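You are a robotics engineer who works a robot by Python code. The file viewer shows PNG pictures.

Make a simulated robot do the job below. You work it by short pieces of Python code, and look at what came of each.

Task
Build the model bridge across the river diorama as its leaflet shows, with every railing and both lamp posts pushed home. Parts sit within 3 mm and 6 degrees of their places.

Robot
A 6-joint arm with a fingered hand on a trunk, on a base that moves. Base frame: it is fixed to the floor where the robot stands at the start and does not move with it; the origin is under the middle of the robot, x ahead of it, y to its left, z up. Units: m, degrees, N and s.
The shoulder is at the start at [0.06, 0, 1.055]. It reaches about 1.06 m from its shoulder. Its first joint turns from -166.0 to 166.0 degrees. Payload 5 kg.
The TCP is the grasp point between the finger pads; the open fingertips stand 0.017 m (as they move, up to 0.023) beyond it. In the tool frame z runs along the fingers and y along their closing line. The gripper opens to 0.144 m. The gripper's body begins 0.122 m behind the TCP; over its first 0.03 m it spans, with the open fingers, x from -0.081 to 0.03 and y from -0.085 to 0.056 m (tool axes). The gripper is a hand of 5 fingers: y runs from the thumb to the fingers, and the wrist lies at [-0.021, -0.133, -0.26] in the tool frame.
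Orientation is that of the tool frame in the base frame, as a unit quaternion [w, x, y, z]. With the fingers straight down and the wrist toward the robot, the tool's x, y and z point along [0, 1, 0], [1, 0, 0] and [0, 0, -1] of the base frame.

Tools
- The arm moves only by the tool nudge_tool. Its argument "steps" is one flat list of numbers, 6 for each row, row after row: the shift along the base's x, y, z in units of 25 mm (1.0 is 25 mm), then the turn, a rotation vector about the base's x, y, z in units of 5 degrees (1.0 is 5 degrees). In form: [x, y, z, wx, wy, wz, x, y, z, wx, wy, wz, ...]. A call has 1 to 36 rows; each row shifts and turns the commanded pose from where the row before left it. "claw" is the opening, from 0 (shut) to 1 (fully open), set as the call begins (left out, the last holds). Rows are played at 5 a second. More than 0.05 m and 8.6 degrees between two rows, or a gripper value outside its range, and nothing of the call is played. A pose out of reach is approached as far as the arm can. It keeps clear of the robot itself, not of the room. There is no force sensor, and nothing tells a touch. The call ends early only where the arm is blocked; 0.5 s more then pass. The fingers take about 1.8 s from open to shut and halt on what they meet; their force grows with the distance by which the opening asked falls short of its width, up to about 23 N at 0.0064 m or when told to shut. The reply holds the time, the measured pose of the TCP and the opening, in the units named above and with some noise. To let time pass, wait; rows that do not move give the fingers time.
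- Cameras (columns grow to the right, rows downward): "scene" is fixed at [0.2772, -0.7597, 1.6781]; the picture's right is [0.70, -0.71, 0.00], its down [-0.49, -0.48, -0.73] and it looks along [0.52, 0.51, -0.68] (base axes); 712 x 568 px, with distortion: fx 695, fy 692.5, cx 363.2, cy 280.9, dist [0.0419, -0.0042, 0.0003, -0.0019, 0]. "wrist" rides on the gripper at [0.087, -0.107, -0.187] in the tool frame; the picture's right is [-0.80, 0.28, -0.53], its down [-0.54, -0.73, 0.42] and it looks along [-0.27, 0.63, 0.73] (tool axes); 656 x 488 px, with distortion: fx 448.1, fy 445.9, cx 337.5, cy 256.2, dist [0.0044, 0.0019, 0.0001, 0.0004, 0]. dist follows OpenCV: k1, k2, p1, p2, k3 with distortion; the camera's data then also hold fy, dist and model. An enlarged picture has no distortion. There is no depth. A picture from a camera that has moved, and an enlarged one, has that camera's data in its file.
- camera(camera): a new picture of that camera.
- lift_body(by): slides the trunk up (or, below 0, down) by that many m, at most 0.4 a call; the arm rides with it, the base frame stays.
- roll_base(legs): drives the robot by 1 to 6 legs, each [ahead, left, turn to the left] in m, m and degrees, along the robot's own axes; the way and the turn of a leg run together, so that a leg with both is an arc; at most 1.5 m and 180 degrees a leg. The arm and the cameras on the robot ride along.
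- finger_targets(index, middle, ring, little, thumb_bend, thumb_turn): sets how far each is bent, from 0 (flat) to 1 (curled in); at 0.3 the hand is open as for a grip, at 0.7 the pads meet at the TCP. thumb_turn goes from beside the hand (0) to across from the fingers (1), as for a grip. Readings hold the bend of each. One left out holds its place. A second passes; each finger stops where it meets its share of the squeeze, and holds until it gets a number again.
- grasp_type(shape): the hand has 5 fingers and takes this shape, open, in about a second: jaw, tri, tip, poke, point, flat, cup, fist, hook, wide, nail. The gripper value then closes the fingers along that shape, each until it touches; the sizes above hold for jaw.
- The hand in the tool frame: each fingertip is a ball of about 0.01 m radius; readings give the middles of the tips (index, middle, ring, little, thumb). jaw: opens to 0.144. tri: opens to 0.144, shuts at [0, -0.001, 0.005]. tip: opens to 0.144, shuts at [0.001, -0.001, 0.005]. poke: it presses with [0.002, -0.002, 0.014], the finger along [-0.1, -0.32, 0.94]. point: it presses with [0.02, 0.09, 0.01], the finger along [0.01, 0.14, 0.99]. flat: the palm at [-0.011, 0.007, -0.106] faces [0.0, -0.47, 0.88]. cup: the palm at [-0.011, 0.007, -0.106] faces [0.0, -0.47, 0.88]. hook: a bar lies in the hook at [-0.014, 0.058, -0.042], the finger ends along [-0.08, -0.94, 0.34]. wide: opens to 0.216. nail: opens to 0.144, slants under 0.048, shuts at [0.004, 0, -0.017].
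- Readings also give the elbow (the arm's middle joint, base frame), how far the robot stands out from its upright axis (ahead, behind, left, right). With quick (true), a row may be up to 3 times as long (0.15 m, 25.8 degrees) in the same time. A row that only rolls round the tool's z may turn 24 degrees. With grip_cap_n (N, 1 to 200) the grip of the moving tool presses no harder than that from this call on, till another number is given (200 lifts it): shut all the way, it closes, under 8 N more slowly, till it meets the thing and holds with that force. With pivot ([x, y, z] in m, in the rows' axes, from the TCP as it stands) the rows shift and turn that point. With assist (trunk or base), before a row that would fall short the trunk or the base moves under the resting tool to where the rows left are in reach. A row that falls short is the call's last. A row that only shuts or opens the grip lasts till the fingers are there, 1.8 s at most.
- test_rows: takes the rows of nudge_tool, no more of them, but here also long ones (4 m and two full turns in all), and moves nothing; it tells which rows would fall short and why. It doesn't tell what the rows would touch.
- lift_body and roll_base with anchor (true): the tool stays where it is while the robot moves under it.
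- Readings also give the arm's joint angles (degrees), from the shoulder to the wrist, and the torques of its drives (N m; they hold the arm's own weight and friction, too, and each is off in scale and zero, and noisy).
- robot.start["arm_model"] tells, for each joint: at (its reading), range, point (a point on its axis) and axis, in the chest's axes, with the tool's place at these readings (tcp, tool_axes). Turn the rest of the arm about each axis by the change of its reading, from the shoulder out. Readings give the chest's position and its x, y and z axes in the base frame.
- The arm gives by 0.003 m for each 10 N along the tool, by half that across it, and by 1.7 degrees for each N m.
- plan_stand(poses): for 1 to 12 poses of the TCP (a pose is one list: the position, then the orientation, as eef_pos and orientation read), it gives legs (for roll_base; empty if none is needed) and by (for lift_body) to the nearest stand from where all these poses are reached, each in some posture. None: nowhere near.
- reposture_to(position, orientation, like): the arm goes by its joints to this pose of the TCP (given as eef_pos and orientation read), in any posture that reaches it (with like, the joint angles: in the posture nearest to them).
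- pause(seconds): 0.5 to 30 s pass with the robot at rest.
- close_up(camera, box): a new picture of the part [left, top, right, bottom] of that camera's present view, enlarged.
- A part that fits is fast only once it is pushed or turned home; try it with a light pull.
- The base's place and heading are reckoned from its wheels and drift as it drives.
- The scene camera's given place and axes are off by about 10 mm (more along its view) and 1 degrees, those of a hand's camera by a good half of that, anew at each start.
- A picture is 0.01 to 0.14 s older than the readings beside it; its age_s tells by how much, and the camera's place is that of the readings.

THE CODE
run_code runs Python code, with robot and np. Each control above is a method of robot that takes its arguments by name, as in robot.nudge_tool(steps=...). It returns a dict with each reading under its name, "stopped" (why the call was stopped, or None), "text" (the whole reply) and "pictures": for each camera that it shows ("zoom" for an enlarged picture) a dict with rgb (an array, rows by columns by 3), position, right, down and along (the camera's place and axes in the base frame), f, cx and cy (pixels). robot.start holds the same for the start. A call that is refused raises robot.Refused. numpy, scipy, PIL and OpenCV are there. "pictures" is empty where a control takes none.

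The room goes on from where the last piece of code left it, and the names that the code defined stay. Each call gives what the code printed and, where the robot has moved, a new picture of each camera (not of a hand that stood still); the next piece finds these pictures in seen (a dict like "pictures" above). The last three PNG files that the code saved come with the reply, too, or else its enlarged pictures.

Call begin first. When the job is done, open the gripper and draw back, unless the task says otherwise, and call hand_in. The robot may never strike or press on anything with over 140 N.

Request:
begin()

```text
The code runs in /workdir/runs/start0.
t: 0.0
eef_pos: [0.3231, -0.3851, 1.1034]
orientation: [0.0, 0.707, 0.707, 0.0]
grip_width: 0.1438
shape: jaw
bend: [0.3, 0.3, 0.3, 0.3, 0.3, 0.97]
fingertips: [[0.0085, 0.0804, 0.0057], [-0.0162, 0.0816, 0.0062], [-0.0394, 0.0828, 0.0005], [-0.0615, 0.0805, -0.0261], [0.0003, -0.0828, 0.0027]]
joint angles: [72.3, -3.7, 0.0, 105.7, 13.9, 82.7, -106.8]
joint torques: [-2.36, -18.08, 2.43, -12.51, 2.81, 1.11, 0.03]
elbow: [0.0654, -0.0172, 1.4107]
trunk travel left (down, up): [-0.464, 0.126]
robot x, y, heading: [-0.0001, -0.0023, -0.2]
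stands out: [0.431, 0.319, 0.319, 0.474]
chest position: [0.0006, 0.0008, 1.0551]
chest axes: [[1.0, 0.0, 0.0], [0.0, 1.0, 0.0005], [0.0, -0.0005, 1.0]]
at 0 s; pictures: scene, wrist
```

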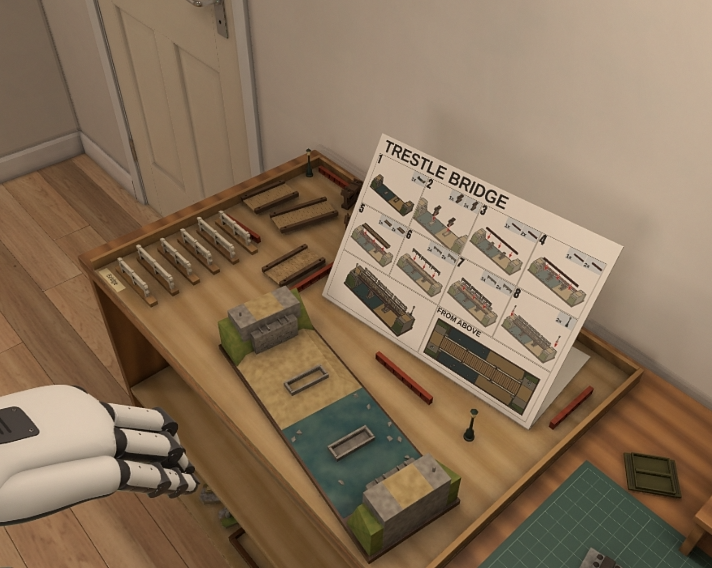

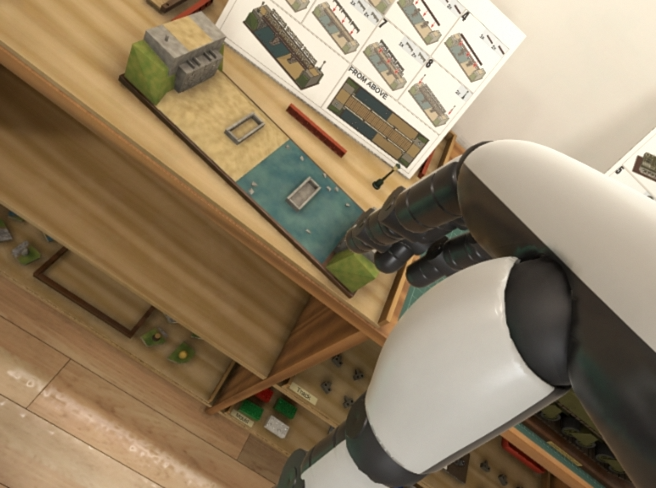

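```python
import numpy as np, cv2
from PIL import Image
print(robot.start.keys())
print(robot.start['arm_model'])
for k,v in robot.start['pictures'].items(): print(k,{a:b for a,b in v.items() if a!='rgb'})
def zoom(cam,box,name):
    r=robot.close_up(camera=cam,box=box)
    z=r['pictures']['zoom']
    Image.fromarray(z['rgb']).save(name)
    print(z['rgb'].shape)
    return z
z1=zoom('scene',[350,140,490,260],'a.png')
z2=zoom('scene',[460,180,620,320],'b.png')
z3=zoom('scene',[325,200,465,345],'c.png')
```

```text
dict_keys(['stopped', 'text', 't', 'eef_pos', 'orientation', 'grip_width', 'shape', 'bend', 'fingertips', 'joint angles', 'joint torques', 'elbow', 'trunk travel left (down, up)', 'robot x, y, heading', 'stands out', 'chest position', 'chest axes', 'pictures', 'arm_model'])
{'at': [72.25, -3.69, 0.0, 105.7, 13.89, 82.67, -106.83], 'range': [[-164.0, 164.0], [-84.0, 118.0], [0.0, 0.0], [2.0, 147.0], [-164.0, 164.0], [-164.0, 164.0], [-172.0, 172.0]], 'point': [[0.06, 0.0005, -0.1714], [0.0599, 0.0006, 0.0002], [0.0579, 0.0071, 0.1061], [0.0649, -0.0148, 0.3558], [0.1065, -0.1448, 0.3668], [0.1897, -0.4048, 0.3089], [0.2319, -0.4048, 0.253]], 'axis': [[0.0, -0.0005, -1.0], [0.9524, 0.3049, -0.0001], [0.0, 0.0, 0.0], [0.9524, 0.3049, -0.0001], [0.2982, -0.9317, -0.2076], [0.9629, -0.2508, 0.0994], [0.6017, -0.0006, -0.7987]], 'slides': [False, False, False, False, False, False, False], 'tcp': [0.323, -0.3836, 0.0487], 'tool_axes': [[0.0002, 1.0, -0.0006], [1.0, -0.0002, -0.0001], [-0.0001, -0.0006, -1.0]]}
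scene {'position': array([ 0.2772, -0.7597,  1.6781]), 'right': array([ 0.7012, -0.7129,  0.    ]), 'down': array([-0.4881, -0.4801, -0.7289]), 'along': array([ 0.5196,  0.5111, -0.6847]), 'f': 695.0, 'cx': 363.2, 'cy': 280.9, 'fy': 692.5, 'dist': array([ 0.0419, -0.0042,  0.0003, -0.0019,  0.    ]), 'model': 'radial', 'age_s': 0.028}
wrist {'position': array([ 0.2163, -0.2961,  1.2904]), 'right': array([ 0.2832, -0.7963,  0.5344]), 'down': array([-0.7252, -0.5425, -0.4241]), 'along': array([ 0.6276, -0.2675, -0.7311]), 'f': 448.1, 'cx': 337.5, 'cy': 256.2, 'fy': 445.9, 'dist': array([0.0044, 0.0019, 0.0001, 0.0004, 0.    ]), 'model': 'radial', 'age_s': 0.045}
(571, 712, 3)
(571, 712, 3)
(571, 712, 3)
at 0 s; pictures: a.png, b.png, c.png
```

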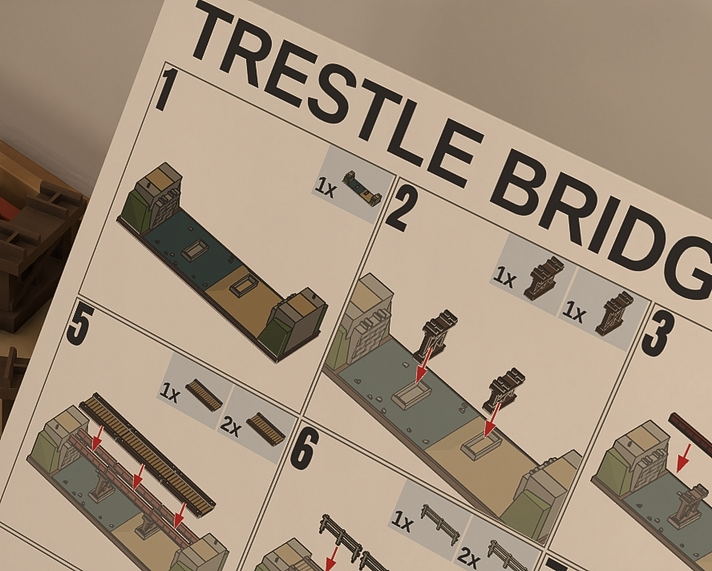

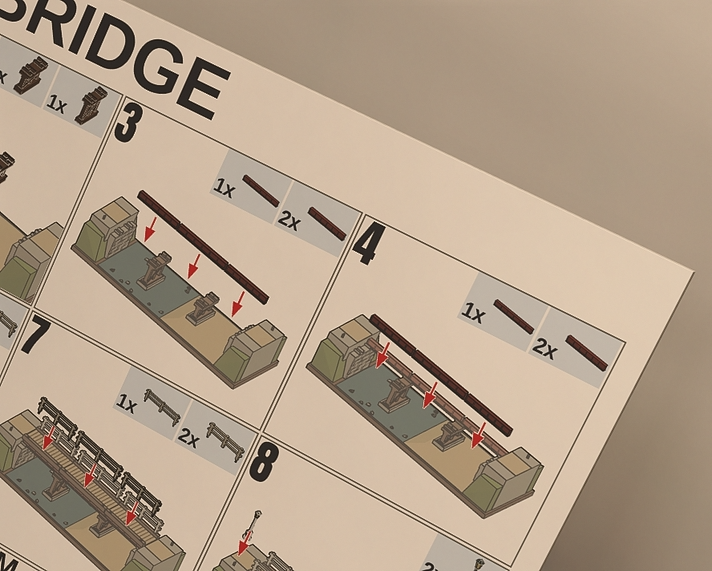

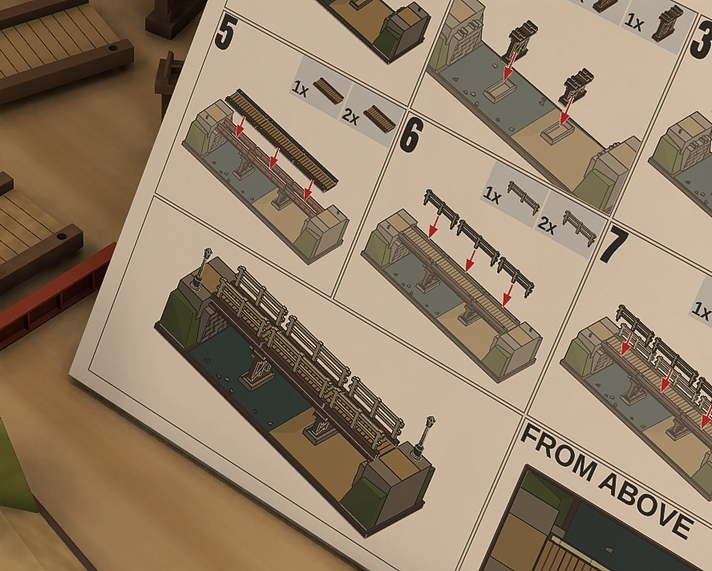

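```python
z1=zoom('scene',[415,290,565,425],'a.png')
z2=zoom('scene',[230,140,380,300],'b.png')
z3=zoom('scene',[90,190,270,320],'c.png')
```

```text
(571, 712, 3)
(571, 712, 3)
(571, 712, 3)
at 0 s; pictures: a.png, b.png, c.png
```

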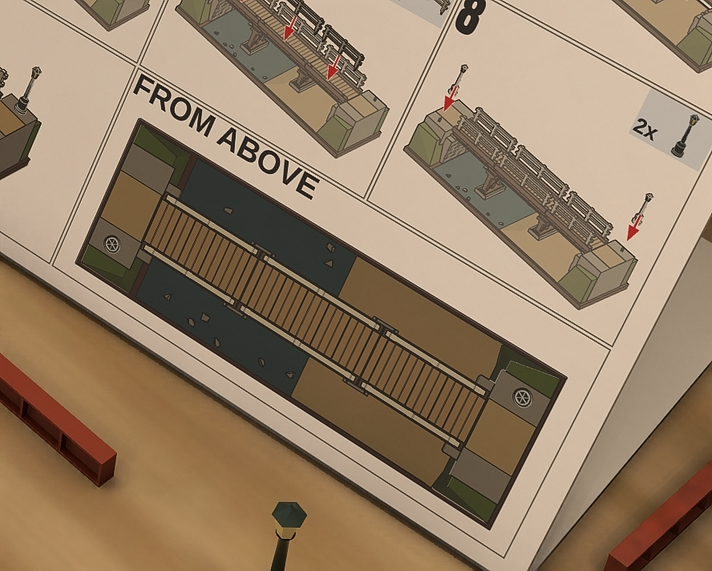

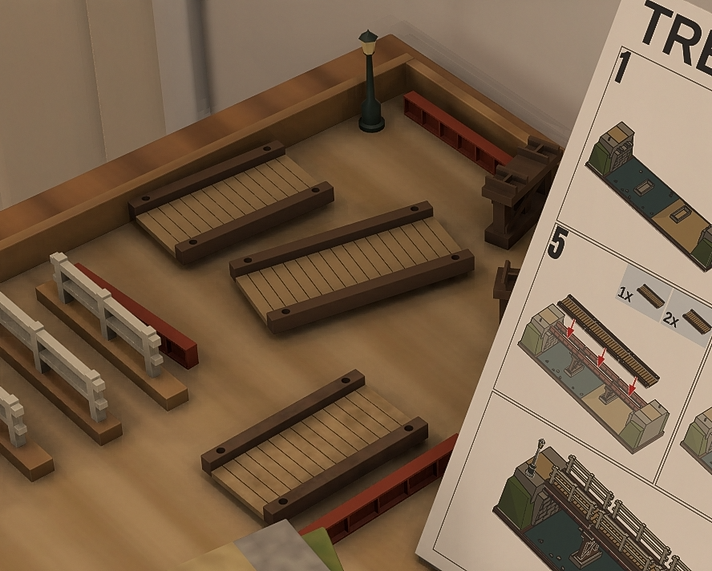

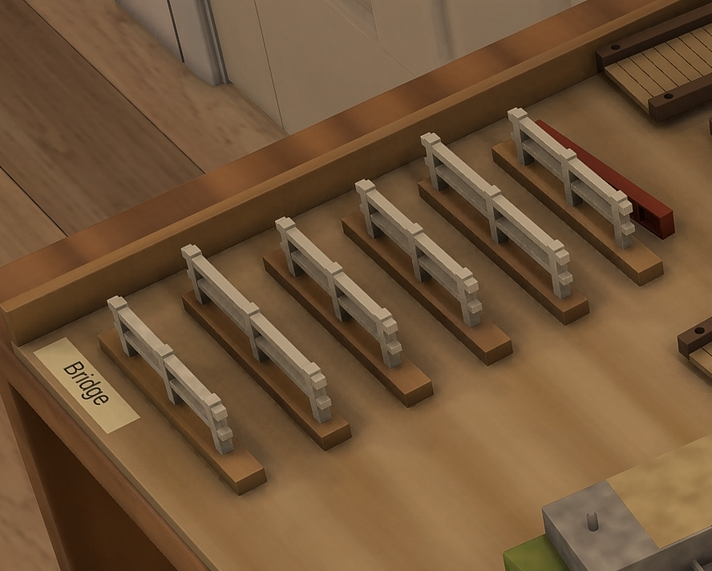

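```python
z1=zoom('scene',[210,275,350,405],'a.png')
z2=zoom('scene',[320,410,480,565],'b.png')
z3=zoom('scene',[365,330,610,470],'c.png')
```

```text
(571, 712, 3)
(571, 712, 3)
(571, 712, 3)
at 0 s; pictures: a.png, b.png, c.png
```

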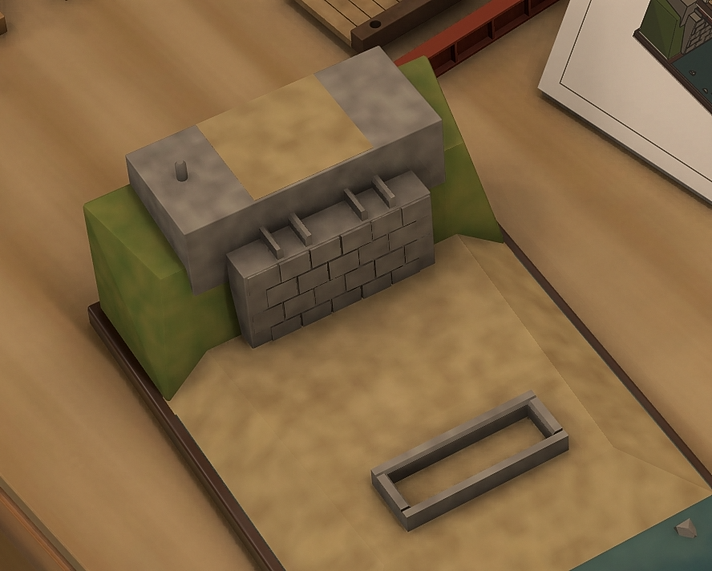

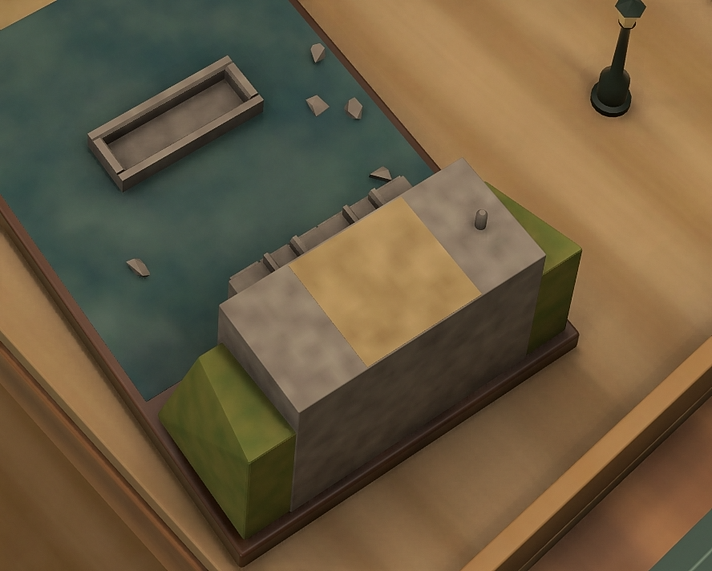

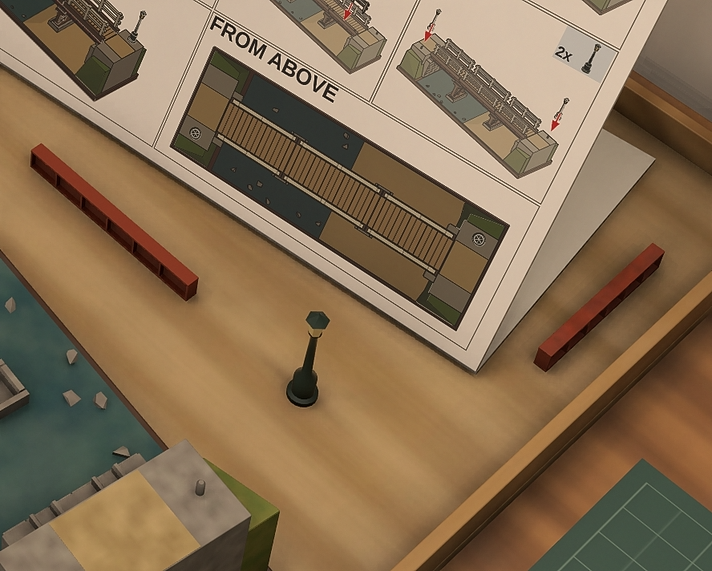

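```python
import time
z1=zoom('scene',[410,175,490,255],'a.png')
z2=zoom('scene',[465,205,545,285],'b.png')
z3=zoom('scene',[525,235,610,320],'c.png')
print({a:b for a,b in z1.items() if a!='rgb'})
```

```text
(571, 712, 3)
(571, 712, 3)
(571, 712, 3)
{'position': array([ 0.2772, -0.7597,  1.6781]), 'right': array([ 0.7012, -0.7129,  0.    ]), 'down': array([-0.4881, -0.4801, -0.7289]), 'along': array([ 0.5196,  0.5111, -0.6847]), 'f': 4946.1, 'cx': -261.7, 'cy': 755.5, 'age_s': 0.028}
at 0 s; pictures: a.png, b.png, c.png
```

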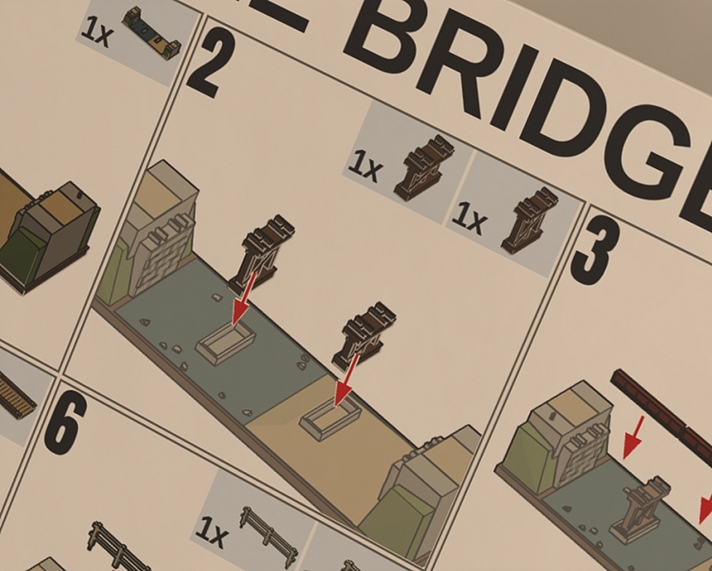

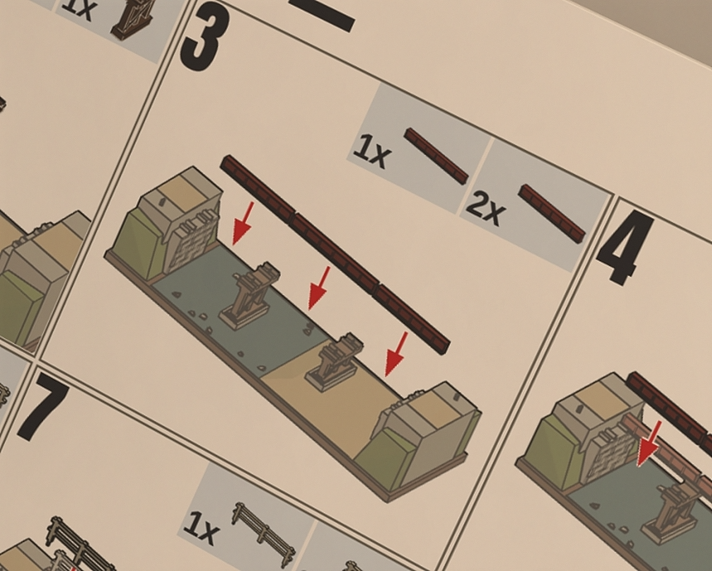

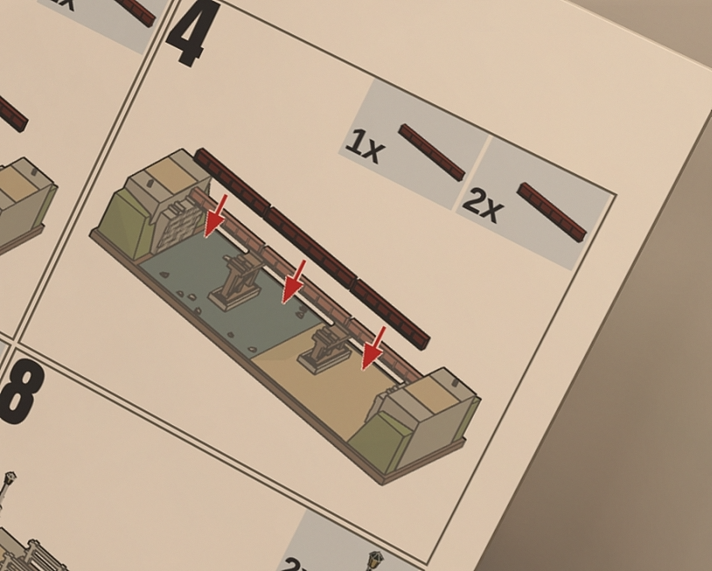

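```python
lib = r'''
import numpy as np, cv2, pickle, os
from PIL import Image, ImageDraw
from scipy.spatial.transform import Rotation as Rot
np.set_printoptions(precision=4,suppress=True,linewidth=150)
def camR(c): return np.stack([c['right'],c['down'],c['along']],1)
def ray(c,u,v):
    fy=c.get('fy',c['f'])
    if c.get('dist') is not None:
        K=np.array([[c['f'],0,c['cx']],[0,fy,c['cy']],[0,0,1.]])
        p=cv2.undistortPoints(np.array([[[u,v]]],float),K,np.array(c['dist'],float))[0,0]
    else: p=np.array([(u-c['cx'])/c['f'],(v-c['cy'])/fy])
    d=camR(c)@np.array([p[0],p[1],1.]); return np.array(c['position'],float),d/np.linalg.norm(d)
def onz(c,u,v,z):
    o,d=ray(c,u,v); return o+d*(z-o[2])/d[2]
def proj(c,P):
    P=np.atleast_2d(np.array(P,float))
    q=(P-c['position'])@camR(c)
    x=q[:,0]/q[:,2]; y=q[:,1]/q[:,2]
    if c.get('dist') is not None:
        k1,k2,p1,p2,k3=c['dist']; r2=x*x+y*y; s=1+k1*r2+k2*r2**2+k3*r2**3
        x,y=x*s+2*p1*x*y+p2*(r2+2*x*x), y*s+p1*(r2+2*y*y)+2*p2*x*y
    return np.stack([c['f']*x+c['cx'],c.get('fy',c['f'])*y+c['cy']],1)
def tri(obs):
    A=np.zeros((3,3));b=np.zeros(3);rs=[]
    for c,u,v in obs:
        o,d=ray(c,u,v);M=np.eye(3)-np.outer(d,d);A+=M;b+=M@o;rs.append((o,M))
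    p=np.linalg.solve(A,b)
    return p,[round(float(np.linalg.norm(M@(p-o))),4) for o,M in rs]
def q2R(q): return Rot.from_quat([q[1],q[2],q[3],q[0]]).as_matrix()
def R2q(R):
    x,y,z,w=Rot.from_matrix(R).as_quat(); return [float(w),float(x),float(y),float(z)]
def rz(d): return Rot.from_euler('z',d,degrees=True).as_matrix()
def ry(d): return Rot.from_euler('y',d,degrees=True).as_matrix()
def rx(d): return Rot.from_euler('x',d,degrees=True).as_matrix()
R0=np.array([[0,1,0],[1,0,0],[0,0,-1.]])
'''
open('lib.py','w').write(lib); exec(lib)
S=robot.start['pictures']['scene'];W=robot.start['pictures']['wrist']
for n,a,b in [('lampbase',(468,437),(378,185)),('girder L',(378,353),(290,104)),('girder R',(432,399),(345,151)),('dioFL',(219,344),(120,75)),('dioFR',(371,561),(350,295)),('leafletBR',(529,428),(410,178)),('leafletTR',(623,246),(526,36))]:
    print(n,tri([(S,*a),(W,*b)]))
print(robot.nudge_tool.__doc__)
```

```text
lampbase (array([ 0.7744, -0.4753,  0.8502]), [0.0058, 0.0058])
girder L (array([ 0.7877, -0.2901,  0.8639]), [0.0081, 0.0081])
girder R (array([ 0.7853, -0.4002,  0.8563]), [0.0062, 0.0062])
dioFL (array([ 0.6206, -0.1177,  0.8803]), [0.01, 0.01])
dioFR (array([ 0.5587, -0.4958,  0.8428]), [0.002, 0.002])
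leafletBR (array([ 0.8463, -0.5276,  0.8488]), [0.0071, 0.0071])
leafletTR (array([ 0.9955, -0.5243,  1.0889]), [0.011, 0.011])
None
at 0 s; pictures: none, as the robot has not moved
```

```python
z=0.84
for n,a in [('table FL',(82,258)),('table BL',(312,152)),('table BR',(643,370)),('table FRish',(440,566)),('front',(340,540)),('dioFL',(219,347)),('dioFR',(371,564)),('dioBR',(460,508)),('lamp1',(309,175)),('lamp2',(468,437)),('trestle',(345,205)),('rail1',(140,290)),('rail6',(238,240)),('deck1',(270,197)),('deck2',(303,215)),('deck3',(293,265)),('g_back',(333,178)),('g_right',(571,408)),('leafBL',(323,297)),('leafBR',(529,428)),('leafback',(589,356))]:
    print(n,onz(S,*a,z))
print(robot.start['text'])
q=R2q(R0)
print(q)
r=robot.plan_stand(poses=[[1.03,0.2,0.86]+q,[0.6,0.2,0.86]+q,[0.6,-0.48,0.95]+q,[0.95,-0.55,0.86]+q,[0.65,-0.15,0.9]+q])
print(r)
```

```text
table FL [0.5999 0.2712 0.84  ]
table BL [1.1298 0.2362 0.84  ]
table BR [ 1.0724 -0.5829  0.84  ]
table FRish [ 0.6161 -0.558   0.84  ]
front [ 0.5535 -0.4475  0.84  ]
dioFL [ 0.642  -0.0786  0.84  ]
dioFR [ 0.5588 -0.4964  0.84  ]
dioBR [ 0.693  -0.5276  0.84  ]
lamp1 [1.0659 0.1756 0.84  ]
lamp2 [ 0.7863 -0.4675  0.84  ]
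trestle [1.0459 0.0472 0.84  ]
rail1 [0.6266 0.1245 0.84  ]
rail6 [0.8288 0.1121 0.84  ]
deck1 [0.9583 0.174  0.84  ]
deck2 [0.9654 0.0825 0.84  ]
deck3 [ 0.8544 -0.0144  0.84  ]
g_back [1.0937 0.1319 0.84  ]
g_right [ 0.9323 -0.5436  0.84  ]
leafBL [ 0.8359 -0.1133  0.84  ]
leafBR [ 0.8597 -0.5201  0.84  ]
leafback [ 1.0391 -0.5091  0.84  ]
t: 0.0
eef_pos: [0.3231, -0.3851, 1.1034]
orientation: [0.0, 0.707, 0.707, 0.0]
grip_width: 0.1438
shape: jaw
bend: [0.3, 0.3, 0.3, 0.3, 0.3, 0.97]
fingertips: [[0.0085, 0.0804, 0.0057], [-0.0162, 0.0816, 0.0062], [-0.0394, 0.0828, 0.0005], [-0.0615, 0.0805, -0.0261], [0.0003, -0.0828, 0.0027]]
joint angles: [72.3, -3.7, 0.0, 105.7, 13.9, 82.7, -106.8]
joint torques: [-2.36, -18.08, 2.43, -12.51, 2.81, 1.11, 0.03]
elbow: [0.0654, -0.0172, 1.4107]
trunk travel left (down, up): [-0.464, 0.126]
robot x, y, heading: [-0.0001, -0.0023, -0.2]
stands out: [0.431, 0.319, 0.319, 0.474]
chest position: [0.0006, 0.0008, 1.0551]
chest axes: [[1.0, 0.0, 0.0], [0.0, 1.0, 0.0005], [0.0, -0.0005, 1.0]]
[0.0, 0.7071067811865475, 0.7071067811865475, 0.0]
{'stopped': None, 'text': 'legs: None\nby: None', 'legs': None, 'by': None, 'pictures': {}}
at 0 s; pictures: scene, wrist
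```

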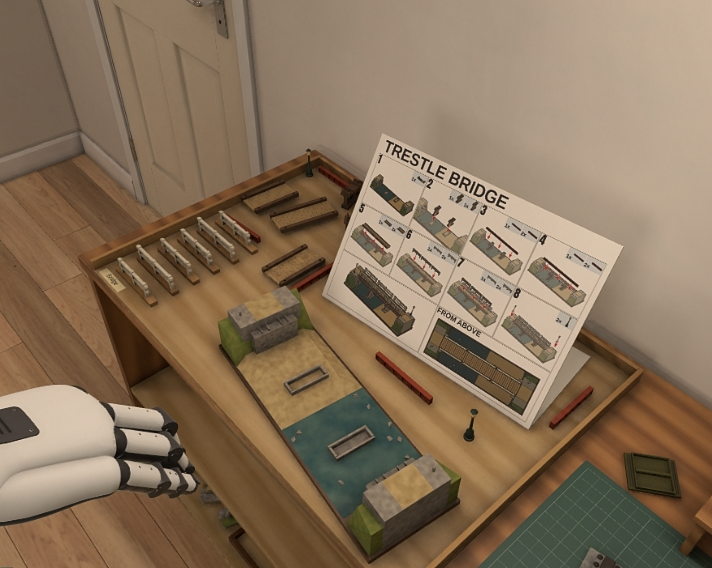

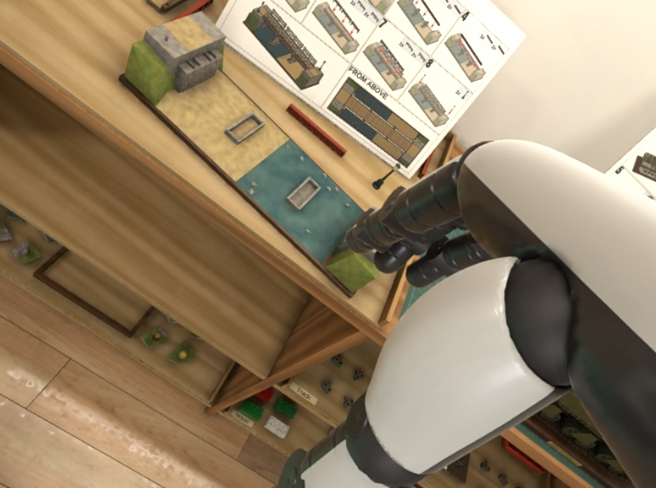

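```python
lib2 = r'''
from scipy.optimize import least_squares
AM=robot.start['arm_model']
JI=[0,1,3,4,5,6]
_at=np.array(AM['at'])[JI];_pt=np.array(AM['point'])[JI];_ax=np.array(AM['axis'])[JI];_ax/=np.linalg.norm(_ax,axis=1)[:,None]
_rg=np.array(AM['range'])[JI]
_T0=np.eye(4);_T0[:3,:3]=Rot.from_matrix(np.array(AM['tool_axes']).T).as_matrix();_T0[:3,3]=AM['tcp']
def fk(q,pts=False):
    T=np.eye(4);P=[]
    for i in range(6):
        P.append(T[:3,:3]@_pt[i]+T[:3,3])
        R=cv2.Rodrigues(_ax[i]*np.radians(q[i]-_at[i]))[0];A=np.eye(4);A[:3,:3]=R;A[:3,3]=_pt[i]-R@_pt[i]
        T=T@A
    T=T@_T0
    return (T,np.array(P)) if pts else T
def ik(p,R,q0,chest):
    p=np.array(p)-chest
    def f(q):
        T=fk(q);return np.r_[(T[:3,3]-p),0.3*cv2.Rodrigues(T[:3,:3]@R.T)[0].ravel()]
    s=least_squares(f,np.clip(q0,_rg[:,0]+1e-3,_rg[:,1]-1e-3),bounds=(_rg[:,0],_rg[:,1]),x_scale=50,max_nfev=60)
    return s.x,np.linalg.norm(s.fun)
'''
open('lib2.py','w').write(lib2); exec(lib2)
print(fk(_at,True))
def trace(p,R,chest,p0=np.array([0.55,-0.25,1.1]),q0=None):
    q=_at.copy() if q0 is None else q0
    T=fk(q);pa=T[:3,3]+chest;Ra=T[:3,:3]
    rv=Rot.from_matrix(R@Ra.T).as_rotvec()
    for s in np.linspace(0,1,9)[1:]:
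        q,e=ik(pa+(np.array(p)-pa)*s,Rot.from_rotvec(rv*s).as_matrix()@Ra,q,chest)
    return q,e
chest=np.array([0.19,-0.12,1.055])
qm,e=trace([0.75,-0.2,1.05],R0,chest);print(qm,e)
for n,p,yaw in [('lamp1',[1.066,.176,.88],20),('gback',[1.09,.13,.85],0),('tres',[1.03,.03,.88],0),('tres',[1.03,.03,.88],90),('deck1',[.958,.174,.85],90),('deck2',[.965,.08,.85],80),('gright',[.93,-.54,.85],-90),('rail1',[.63,.12,.87],0),('dio1',[.69,-.18,.91],-12),('dio2',[.66,-.3,.91],-12),('dio3',[.63,-.42,.91],-12),('dio2',[.66,-.25,.91],78),('dio2',[.66,-.35,.91],-102)]:
    q,e=trace(p,rz(yaw)@R0,chest,q0=qm);print(n,yaw,q.round(0),round(e,4))
```

```text
(array([[ 0.0002,  1.    , -0.0001,  0.323 ],
       [ 1.    , -0.0002, -0.0006, -0.3836],
       [-0.0006, -0.0001, -1.    ,  0.0487],
       [ 0.    ,  0.    ,  0.    ,  1.    ]]), array([[ 0.06  ,  0.0005, -0.1714],
       [ 0.0599,  0.0006,  0.0002],
       [ 0.0649, -0.0148,  0.3558],
       [ 0.1065, -0.1448,  0.3668],
       [ 0.1897, -0.4048,  0.3089],
       [ 0.2319, -0.4048,  0.253 ]]))
[ 15.5463  -9.3798 118.9403   5.4728  41.2851 -36.4377] 1.0760043147467978e-13
lamp1 20 [-18.  60.  43. -10.  46. -15.] 0.0
gback 0 [-18.  64.  40. -29.  48.  14.] 0.0
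tres 0 [-11.  44.  72. -23.  33.  13.] 0.0
tres 90 [  -1.   77.   12.    4.  104. -122.] 0.0272
deck1 90 [ -12.   66.   38.   13.   86. -113.] 0.0
deck2 80 [  -5.   57.   54.   18.   77. -112.] 0.0
gright -90 [ 24.  57.  52. -59.  71.  64.] 0.0
rail1 0 [-41.  -2. 140. -72.  31.  89.] 0.0
dio1 -12 [ 10. -10. 141.  -9.  14.   4.] 0.0
dio2 -12 [ 32.  -8. 139.  37.  21. -63.] 0.0
dio3 -12 [ 50.   1. 130.  43.  33. -88.] 0.0
dio2 78 [  33.   15.  112.   11.   86. -154.] 0.0
dio2 -102 [ 13.   8. 122. -64.  69.  97.] 0.0
at 0 s; pictures: none, as the robot has not moved
```

```python
r=robot.nudge_tool(steps=[0,1.5,1.5,0,0,0]*2)
print(r['text'])
r=robot.roll_base(legs=[[0.18,-0.12,0]])
print(r['text'])
P=[];Q=[];J=[];B=[]
for i in range(8):
    r=robot.pause(seconds=0.5);P.append(r['eef_pos']);Q.append(r['orientation']);J.append(r['joint angles']);B.append(r['robot x, y, heading'])
print(np.array(P),np.array(Q),np.array(J),np.array(B))
```

```text
Traceback (most recent call last):
  File "code8", line 2, in <module>
    r=robot.nudge_tool(steps=[0,1.5,1.5,0,0,0]*2)
Refused: row 1 steps farther than a row can; nothing moved
at 0 s; pictures: scene, wrist
```

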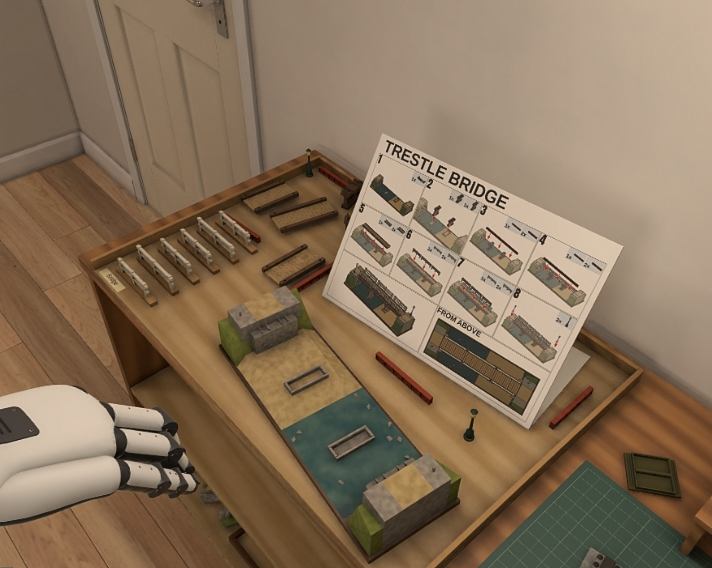

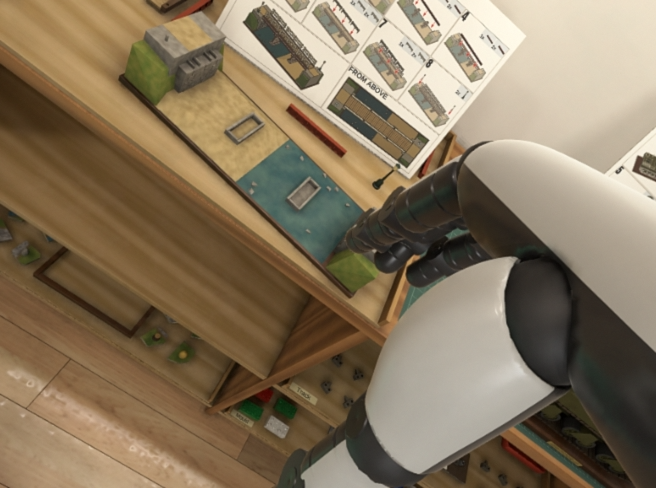

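```python
r=robot.nudge_tool(steps=[0.5,1.0,0.5,0,0,0]*5)
print(r['text'])
r=robot.roll_base(legs=[[0.18,-0.12,0]])
print(r['text'])
P=[];Q=[];J=[];B=[]
for i in range(8):
    r=robot.pause(seconds=0.5);P.append(r['eef_pos']);Q.append(r['orientation']);J.append(r['joint angles']);B.append(r['robot x, y, heading'])
print(np.array(P),np.array(Q),np.array(J),np.array(B))
```

```text
t: 1.5
eef_pos: [0.3861, -0.2594, 1.1665]
orientation: [0.001, 0.707, 0.707, -0.004]
grip_width: 0.1438
shape: jaw
bend: [0.3, 0.3, 0.3, 0.3, 0.3, 0.97]
fingertips: [[0.0085, 0.0804, 0.0057], [-0.0162, 0.0816, 0.0062], [-0.0394, 0.0828, 0.0005], [-0.0615, 0.0805, -0.0261], [0.0003, -0.0828, 0.0027]]
joint angles: [55.4, -18.1, 0.0, 110.3, 9.0, 80.5, -85.4]
joint torques: [-2.66, -12.28, 1.93, -13.21, 2.5, -0.07, 0.14]
elbow: [0.0193, 0.0603, 1.4038]
joints allow a turn about the tool's z of: [20.0, -70.0]
trunk travel left (down, up): [-0.464, 0.126]
robot x, y, heading: [-0.0001, -0.0023, -0.2]
stands out: [0.493, 0.319, 0.319, 0.347]
chest position: [0.0006, 0.0013, 1.0551]
chest axes: [[1.0, -0.0001, -0.0001], [0.0001, 1.0, 0.0001], [0.0001, -0.0001, 1.0]]
t: 3.4
eef_pos: [0.5683, -0.3836, 1.1665]
orientation: [0.0, 0.709, 0.705, 0.0]
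grip_width: 0.1438
shape: jaw
bend: [0.3, 0.3, 0.3, 0.3, 0.3, 0.97]
fingertips: [[0.0085, 0.0804, 0.0057], [-0.0162, 0.0816, 0.0062], [-0.0394, 0.0828, 0.0005], [-0.0615, 0.0805, -0.0261], [0.0003, -0.0828, 0.0027]]
joint angles: [55.7, -17.9, 0.0, 110.3, 9.4, 80.7, -85.7]
joint torques: [-2.94, -12.59, 2.24, -12.71, 2.64, -0.1, 0.11]
elbow: [0.2034, -0.0605, 1.4023]
trunk travel left (down, up): [-0.464, 0.126]
robot x, y, heading: [0.1803, -0.1176, -0.1]
stands out: [0.493, 0.319, 0.319, 0.348]
chest position: [0.1837, -0.1225, 1.0553]
chest axes: [[1.0, -0.0034, -0.0001], [0.0034, 1.0, 0.0001], [0.0001, -0.0001, 1.0]]
[[ 0.5683 -0.3837  1.1665]
 [ 0.5683 -0.3837  1.1665]
 [ 0.5683 -0.3837  1.1665]
 [ 0.5682 -0.3837  1.1665]
 [ 0.5683 -0.3837  1.1665]
 [ 0.5683 -0.3837  1.1665]
 [ 0.5683 -0.3837  1.1665]
 [ 0.5683 -0.3837  1.1665]] [[0.    0.709 0.705 0.   ]
 [0.    0.709 0.705 0.   ]
 [0.    0.709 0.705 0.   ]
 [0.    0.709 0.705 0.   ]
 [0.    0.709 0.705 0.   ]
 [0.    0.709 0.705 0.   ]
 [0.    0.709 0.705 0.   ]
 [0.    0.709 0.705 0.   ]] [[ 55.7 -17.9   0.  110.3   9.4  80.7 -85.7]
 [ 55.7 -17.9   0.  110.3   9.4  80.7 -85.7]
 [ 55.7 -17.9   0.  110.3   9.4  80.7 -85.7]
 [ 55.7 -17.9   0.  110.3   9.4  80.7 -85.7]
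 [ 55.7 -17.9   0.  110.3   9.4  80.7 -85.7]
 [ 55.7 -17.9   0.  110.3   9.4  80.7 -85.7]
 [ 55.7 -17.9   0.  110.3   9.4  80.7 -85.7]
 [ 55.7 -17.9   0.  110.3   9.4  80.7 -85.7]] [[ 0.1804 -0.1176 -0.1   ]
 [ 0.1804 -0.1176 -0.1   ]
 [ 0.1803 -0.1176 -0.1   ]
 [ 0.1803 -0.1176 -0.1   ]
 [ 0.1803 -0.1176 -0.1   ]
 [ 0.1803 -0.1176 -0.1   ]
 [ 0.1803 -0.1176 -0.1   ]
 [ 0.1803 -0.1176 -0.1   ]]
at 8 s; pictures: scene, wrist
```

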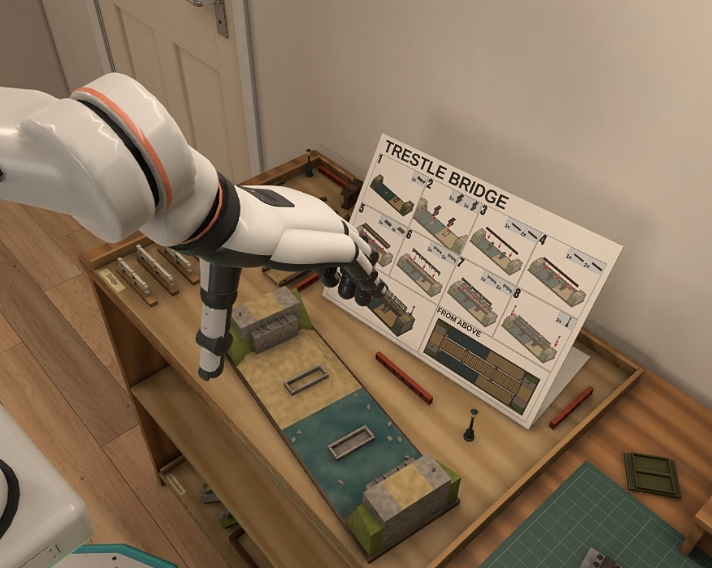

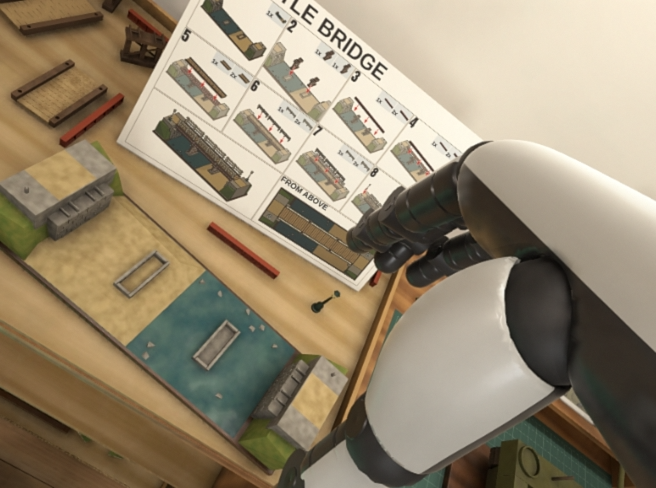

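```python
lib3 = r'''
import time
_W0=robot.start['pictures']['wrist']
RTC=q2R([0,0.70710678,0.70710678,0]).T@camR(_W0)   # rough, refined below
st={'r':None}
def rd():
    r=robot.camera(camera='wrist'); st['r']=r; return r
def pose(r=None):
    r=r or st['r']; return np.array(r['eef_pos']),q2R(r['orientation'])
def rows_to(p0,Ra,p,R,step=0.03,rstep=6.0,nmin=1):
    d=np.array(p,float)-p0; rv=np.degrees(Rot.from_matrix(R@Ra.T).as_rotvec())
    n=int(max(nmin,np.ceil(np.linalg.norm(d)/step-1e-9),np.ceil(np.linalg.norm(rv)/rstep-1e-9)))
    return [list(np.r_[d/n/0.025,rv/n/5])]*n
def play(rows,**kw):
    for i in range(0,len(rows),36):
        r=robot.nudge_tool(steps=[float(x) for row in rows[i:i+36] for x in row],**kw); st['r']=r
        kw.pop('claw',None)
        if r['stopped']: print('STOPPED',r['stopped']); break
    return r
def brief(r=None):
    r=r or st['r']; print('t',r['t'],'pos',r['eef_pos'],'q',r['orientation'],'w',r['grip_width'],'J',r['joint angles'],'stop',r['stopped'])
def mv(p,R=None,step=0.03,rstep=6.0,**kw):
    p0,Ra=pose(); R=Ra if R is None else R
    r=play(rows_to(p0,Ra,p,R,step,rstep),**kw)
    p1,R1=pose(); e=np.linalg.norm(p1-np.array(p)); er=np.degrees(Rot.from_matrix(R@R1.T).magnitude())
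    if e>0.004 or er>1.5: print('MISS',round(e,4),round(er,2),r['text'][:300])
    return r
def hires(cam,n=2,box=None):
    Wd,Hh=(656,488) if cam=='wrist' else (712,568)
    l,t,rr,b=box or (0,0,Wd,Hh)
    tiles=[]
    for j in range(n):
        for i in range(n):
            bx=[int(l+(rr-l)*i/n),int(t+(b-t)*j/n),int(l+(rr-l)*(i+1)/n),int(t+(b-t)*(j+1)/n)]
            tiles.append(robot.close_up(camera=cam,box=bx)['pictures']['zoom'])
    return tiles
def mosaic(tiles,f=None):
    f=f or np.median([t['f'] for t in tiles])
    xs=[];ys=[]
    for t in tiles:
        h,w=t['rgb'].shape[:2]
        xs+=[(0-t['cx'])/t['f'],(w-1-t['cx'])/t['f']];ys+=[(0-t['cy'])/t['f'],(h-1-t['cy'])/t['f']]
    cx=-min(xs)*f;cy=-min(ys)*f;Wd=int((max(xs)-min(xs))*f)+1;Hh=int((max(ys)-min(ys))*f)+1
    acc=np.zeros((Hh,Wd,3),np.float32);wt=np.zeros((Hh,Wd),np.float32)
    for t in tiles:
        s=f/t['f'];M=np.array([[s,0,cx-s*t['cx']],[0,s,cy-s*t['cy']]])
        h,w=t['rgb'].shape[:2]
        m=np.minimum.outer(np.minimum(np.arange(h)+1,h-np.arange(h)),np.minimum(np.arange(w)+1,w-np.arange(w))).clip(0,12).astype(np.float32)
        m=cv2.warpAffine(m,M,(Wd,Hh))
        acc+=cv2.warpAffine(t['rgb'].astype(np.float32),M,(Wd,Hh),flags=cv2.INTER_CUBIC,borderMode=cv2.BORDER_REPLICATE)*m[...,None];wt+=m
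    img=(acc/np.maximum(wt,1e-6)[...,None]).clip(0,255).astype(np.uint8)
    gap=(wt<1e-3).astype(np.uint8)
    t=tiles[0]
    return dict(rgb=img,f=f,cx=cx,cy=cy,position=t['position'],right=t['right'],down=t['down'],along=t['along'])
def save(c,name):
    Image.fromarray(c['rgb'] if isinstance(c,dict) else c).save(name)
'''
open('lib3.py','w').write(lib3); exec(lib3)
r=rd(); print(r.keys())
t0=time.time();T=hires('wrist',2);print(time.time()-t0)
for t in T: print(t['rgb'].shape,t['f'],t['cx'],t['cy'],t['position'],t['along'])
m=mosaic(T);save(m,'a.png');print(m['rgb'].shape)
```

```text
dict_keys(['stopped', 'text', 'taken', 'pictures'])
3.6457390785217285
(489, 656, 3) 894.7 673.5 513.2 [ 0.461  -0.2956  1.3516] [ 0.6267 -0.2702 -0.731 ]
(489, 656, 3) 894.7 20.6 513.2 [ 0.461  -0.2956  1.3516] [ 0.6267 -0.2702 -0.731 ]
(489, 656, 3) 894.4 673.3 24.4 [ 0.461  -0.2956  1.3516] [ 0.6267 -0.2702 -0.731 ]
(489, 656, 3) 894.4 20.8 24.4 [ 0.461  -0.2956  1.3516] [ 0.6267 -0.2702 -0.731 ]
(977, 1308, 3)
at 8 s; pictures: a.png
```

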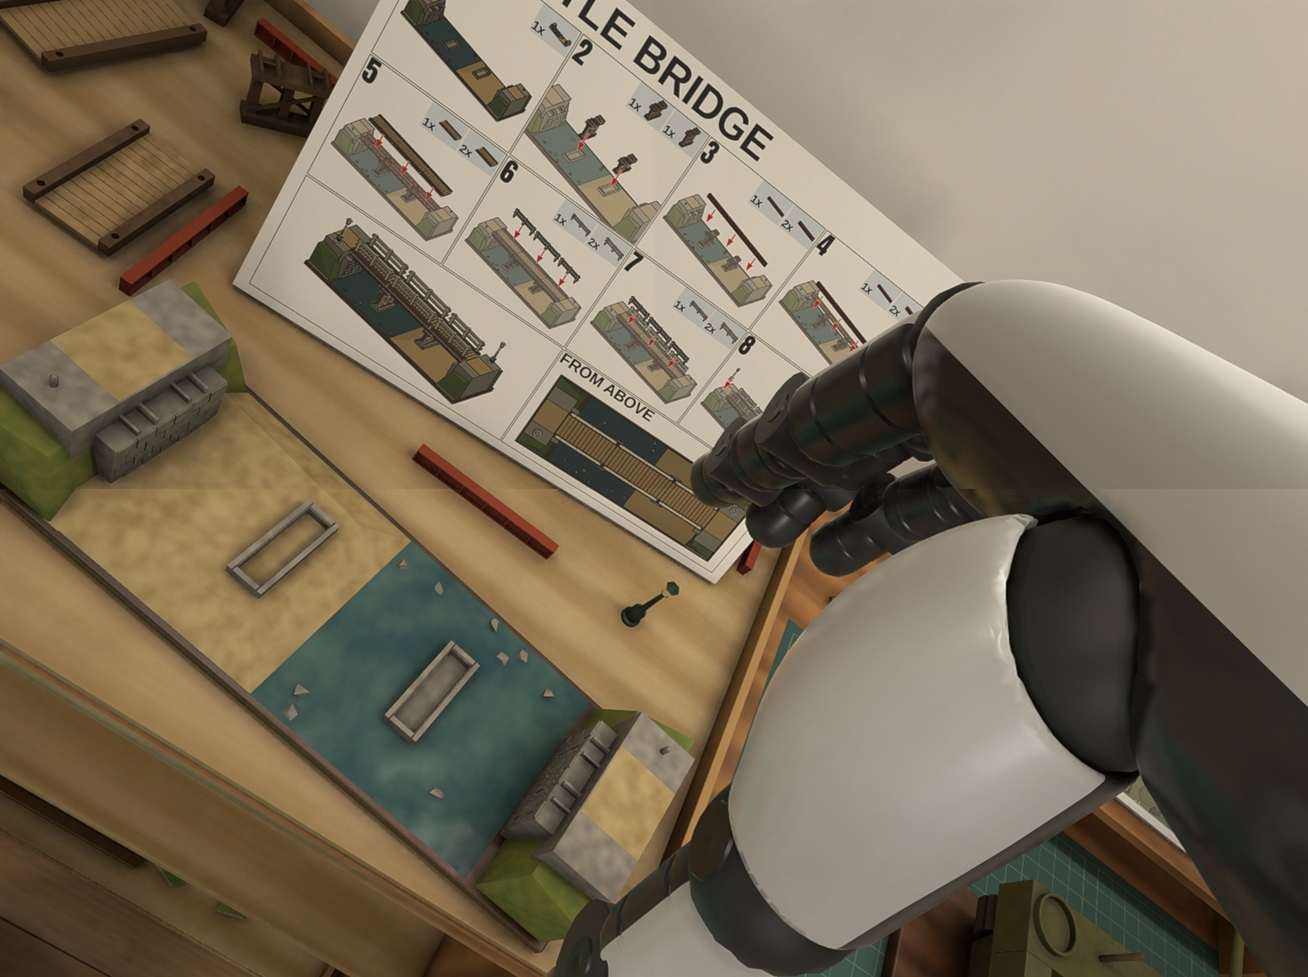

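```python
lib4=r'''
def rd():
    r=robot.pause(seconds=0.5); st['r']=r; return r
def curq(): return np.array(st['r']['joint angles'])[JI]
def chk(p,R,q0=None,p0=None,Ra=None,n=10):
    # follow the straight way with my own model; returns end angles, worst miss, largest joint step
    q=curq() if q0 is None else q0
    if p0 is None: p0,Ra=pose()
    ch=np.array(st['r']['chest position']);C=np.array(st['r']['chest axes']).T
    rv=Rot.from_matrix(R@Ra.T).as_rotvec();we=0;ws=0
    for s in np.linspace(0,1,n+1)[1:]:
        pp=p0+(np.array(p)-p0)*s;RR=Rot.from_rotvec(rv*s).as_matrix()@Ra
        qn,e=ik(C.T@(pp-ch),C.T@RR,q,np.zeros(3));we=max(we,e);ws=max(ws,np.abs(qn-q).max());q=qn
    return q,we,ws
VIEWS=[]
def snap(n=2,box=None,keep=True):
    r=rd();m=mosaic(hires('wrist',n,box));m['read']={k:v for k,v in r.items() if k not in('pictures','text')}
    if keep: VIEWS.append(m)
    return m
'''
open('lib4.py','w').write(lib4); exec(lib4)
rd()
plan=[([0.70,-0.35,1.10],rz(0)@R0),
([0.72,-0.25,1.08],rz(-25)@R0),
([0.72,-0.15,1.10],rz(-45)@R0),
([0.74,-0.30,1.10],rz(-20)@ry(20)@R0),
([0.74,-0.40,1.10],rz(25)@ry(15)@R0),
([0.70,-0.42,1.10],rz(40)@rx(-15)@R0),
([0.72,-0.30,1.12],rz(10)@rx(20)@R0),
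([0.72,-0.15,1.12],rz(10)@rx(-20)@ry(10)@R0),
([0.74,-0.05,1.10],rz(20)@ry(15)@R0),
([0.78,0.05,1.08],rz(10)@ry(5)@R0),
]
q=curq();p0,Ra=pose()
for p,R in plan:
    q,e,s=chk(p,R,q,p0,Ra);p0,Ra=np.array(p),R;print(q.round(0),round(e,4),round(s,1))
```

```text
[ 37.  -6. 109.  13.  59. -67.] 0.0 2.6
[ 15. -14. 119. -22.  45.   4.] 0.0 7.9
[ -8. -13. 115. -53.  69.  47.] 0.0 5.9
[ 22.   7.  91. -21.  78. -24.] 0.0 7.8
[ 36.  17.  78.  -6.  89. -90.] 0.0 6.7
[  47.    4.   98.   18.   79. -127.] 0.0 4.4
[ 40.   5.  97.  18.  84. -80.] 0.0 5.2
[ -5. -11. 110. -36.  63. -19.] 0.0 8.2
[ -4.  -1.  99. -13.  71. -38.] 0.0 2.6
[-17.   1. 103. -19.  52.  -4.] 0.0 3.8
at 8 s; pictures: scene, wrist
```

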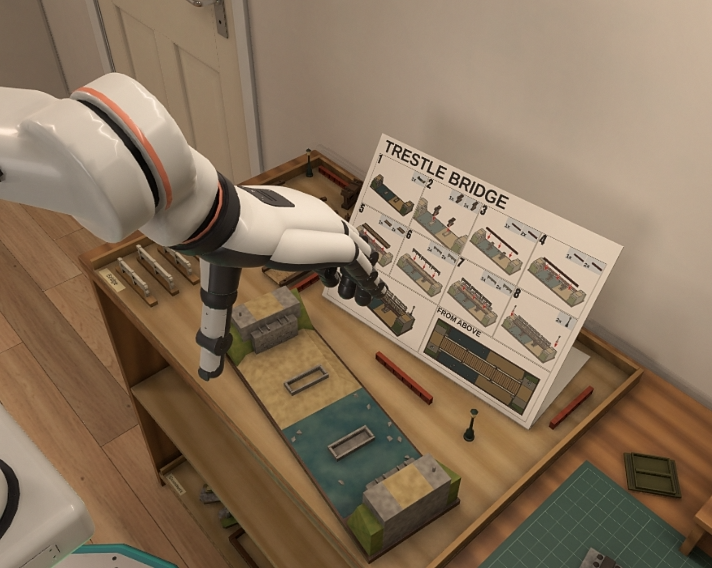

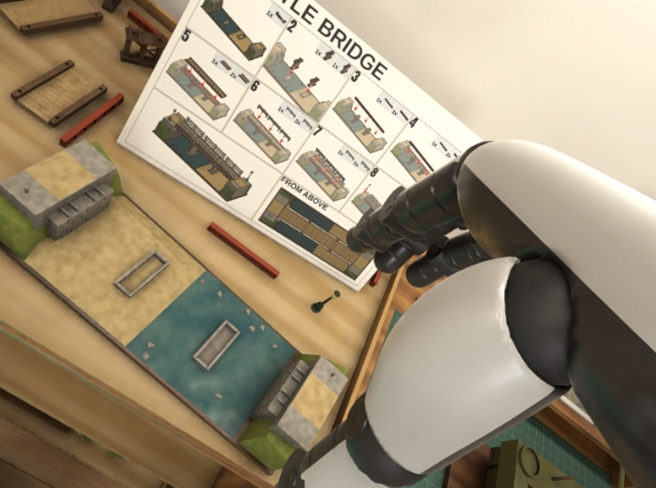

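```python
snap()
for p,R in plan:
    r=mv(p,R); snap(); brief()
    if r['stopped']: break
ims=[cv2.resize(v['rgb'],(436,326)) for v in VIEWS]
while len(ims)%3: ims.append(ims[0]*0)
save(np.vstack([np.hstack(ims[i:i+3]) for i in range(0,len(ims),3)]),'a.png')
save(VIEWS[-1],'b.png')
```

```text
t 10.8 pos [0.6997, -0.3497, 1.099] q [0.0, 0.709, 0.705, -0.001] w 0.1438 J [37.3, -6.7, 0.0, 109.4, 12.8, 58.4, -66.1] stop None
t 12.8 pos [0.7207, -0.2491, 1.0806] q [0.0, 0.841, 0.541, -0.001] w 0.1438 J [14.5, -14.1, 0.0, 119.0, -21.3, 45.3, 3.5] stop None
t 14.9 pos [0.7213, -0.1498, 1.0981] q [0.002, 0.925, 0.381, 0.003] w 0.1438 J [-8.2, -12.8, 0.0, 115.2, -53.4, 68.3, 48.2] stop None
MISS 0.004 0.36 t: 16.7
eef_pos: [0.7362, -0.3004, 1.1012]
orientation: [-0.145, 0.806, 0.565, -0.101]
grip_width: 0.1438
shape: jaw
bend: [0.3, 0.3, 0.3, 0.3, 0.3, 0.97]
fingertips: [[0.0085, 0.0804, 0.0057], [-0.0162, 0.0816, 0.0062], [-0.0394, 0.0828, 0.0005], [-0.0609, 0.0807, -0.0275], [0.0003, -0.0828, 0.0027
t 17.2 pos [0.7363, -0.3004, 1.101] q [-0.144, 0.807, 0.565, -0.1] w 0.1438 J [22.2, 6.0, 0.0, 91.0, -21.3, 78.1, -24.6] stop None
t 19.8 pos [0.7425, -0.4007, 1.0998] q [-0.067, 0.533, 0.836, -0.11] w 0.1438 J [35.4, 17.1, 0.0, 77.7, -6.4, 88.9, -90.4] stop None
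t 21.8 pos [0.6992, -0.4204, 1.1009] q [0.115, 0.42, 0.898, -0.055] w 0.1438 J [46.9, 4.3, 0.0, 97.7, 17.3, 79.3, -127.0] stop None
t 24.3 pos [0.7189, -0.2996, 1.1202] q [-0.13, 0.631, 0.757, 0.11] w 0.1438 J [40.1, 4.4, 0.0, 97.6, 18.1, 84.0, -80.2] stop None
t 26.8 pos [0.72, -0.1501, 1.12] q [0.074, 0.643, 0.741, -0.177] w 0.1438 J [-4.9, -11.3, 0.0, 109.4, -35.8, 63.1, -19.7] stop None
t 28.6 pos [0.7424, -0.0486, 1.1017] q [-0.074, 0.57, 0.811, -0.109] w 0.1438 J [-4.5, -0.6, 0.0, 99.1, -13.1, 70.9, -37.4] stop None
t 30.9 pos [0.7788, 0.0492, 1.0799] q [-0.027, 0.639, 0.768, -0.033] w 0.1439 J [-17.0, 0.1, 0.0, 103.5, -18.6, 51.8, -4.6] stop None
at 31 s; pictures: scene, wrist, a.png, b.png
```

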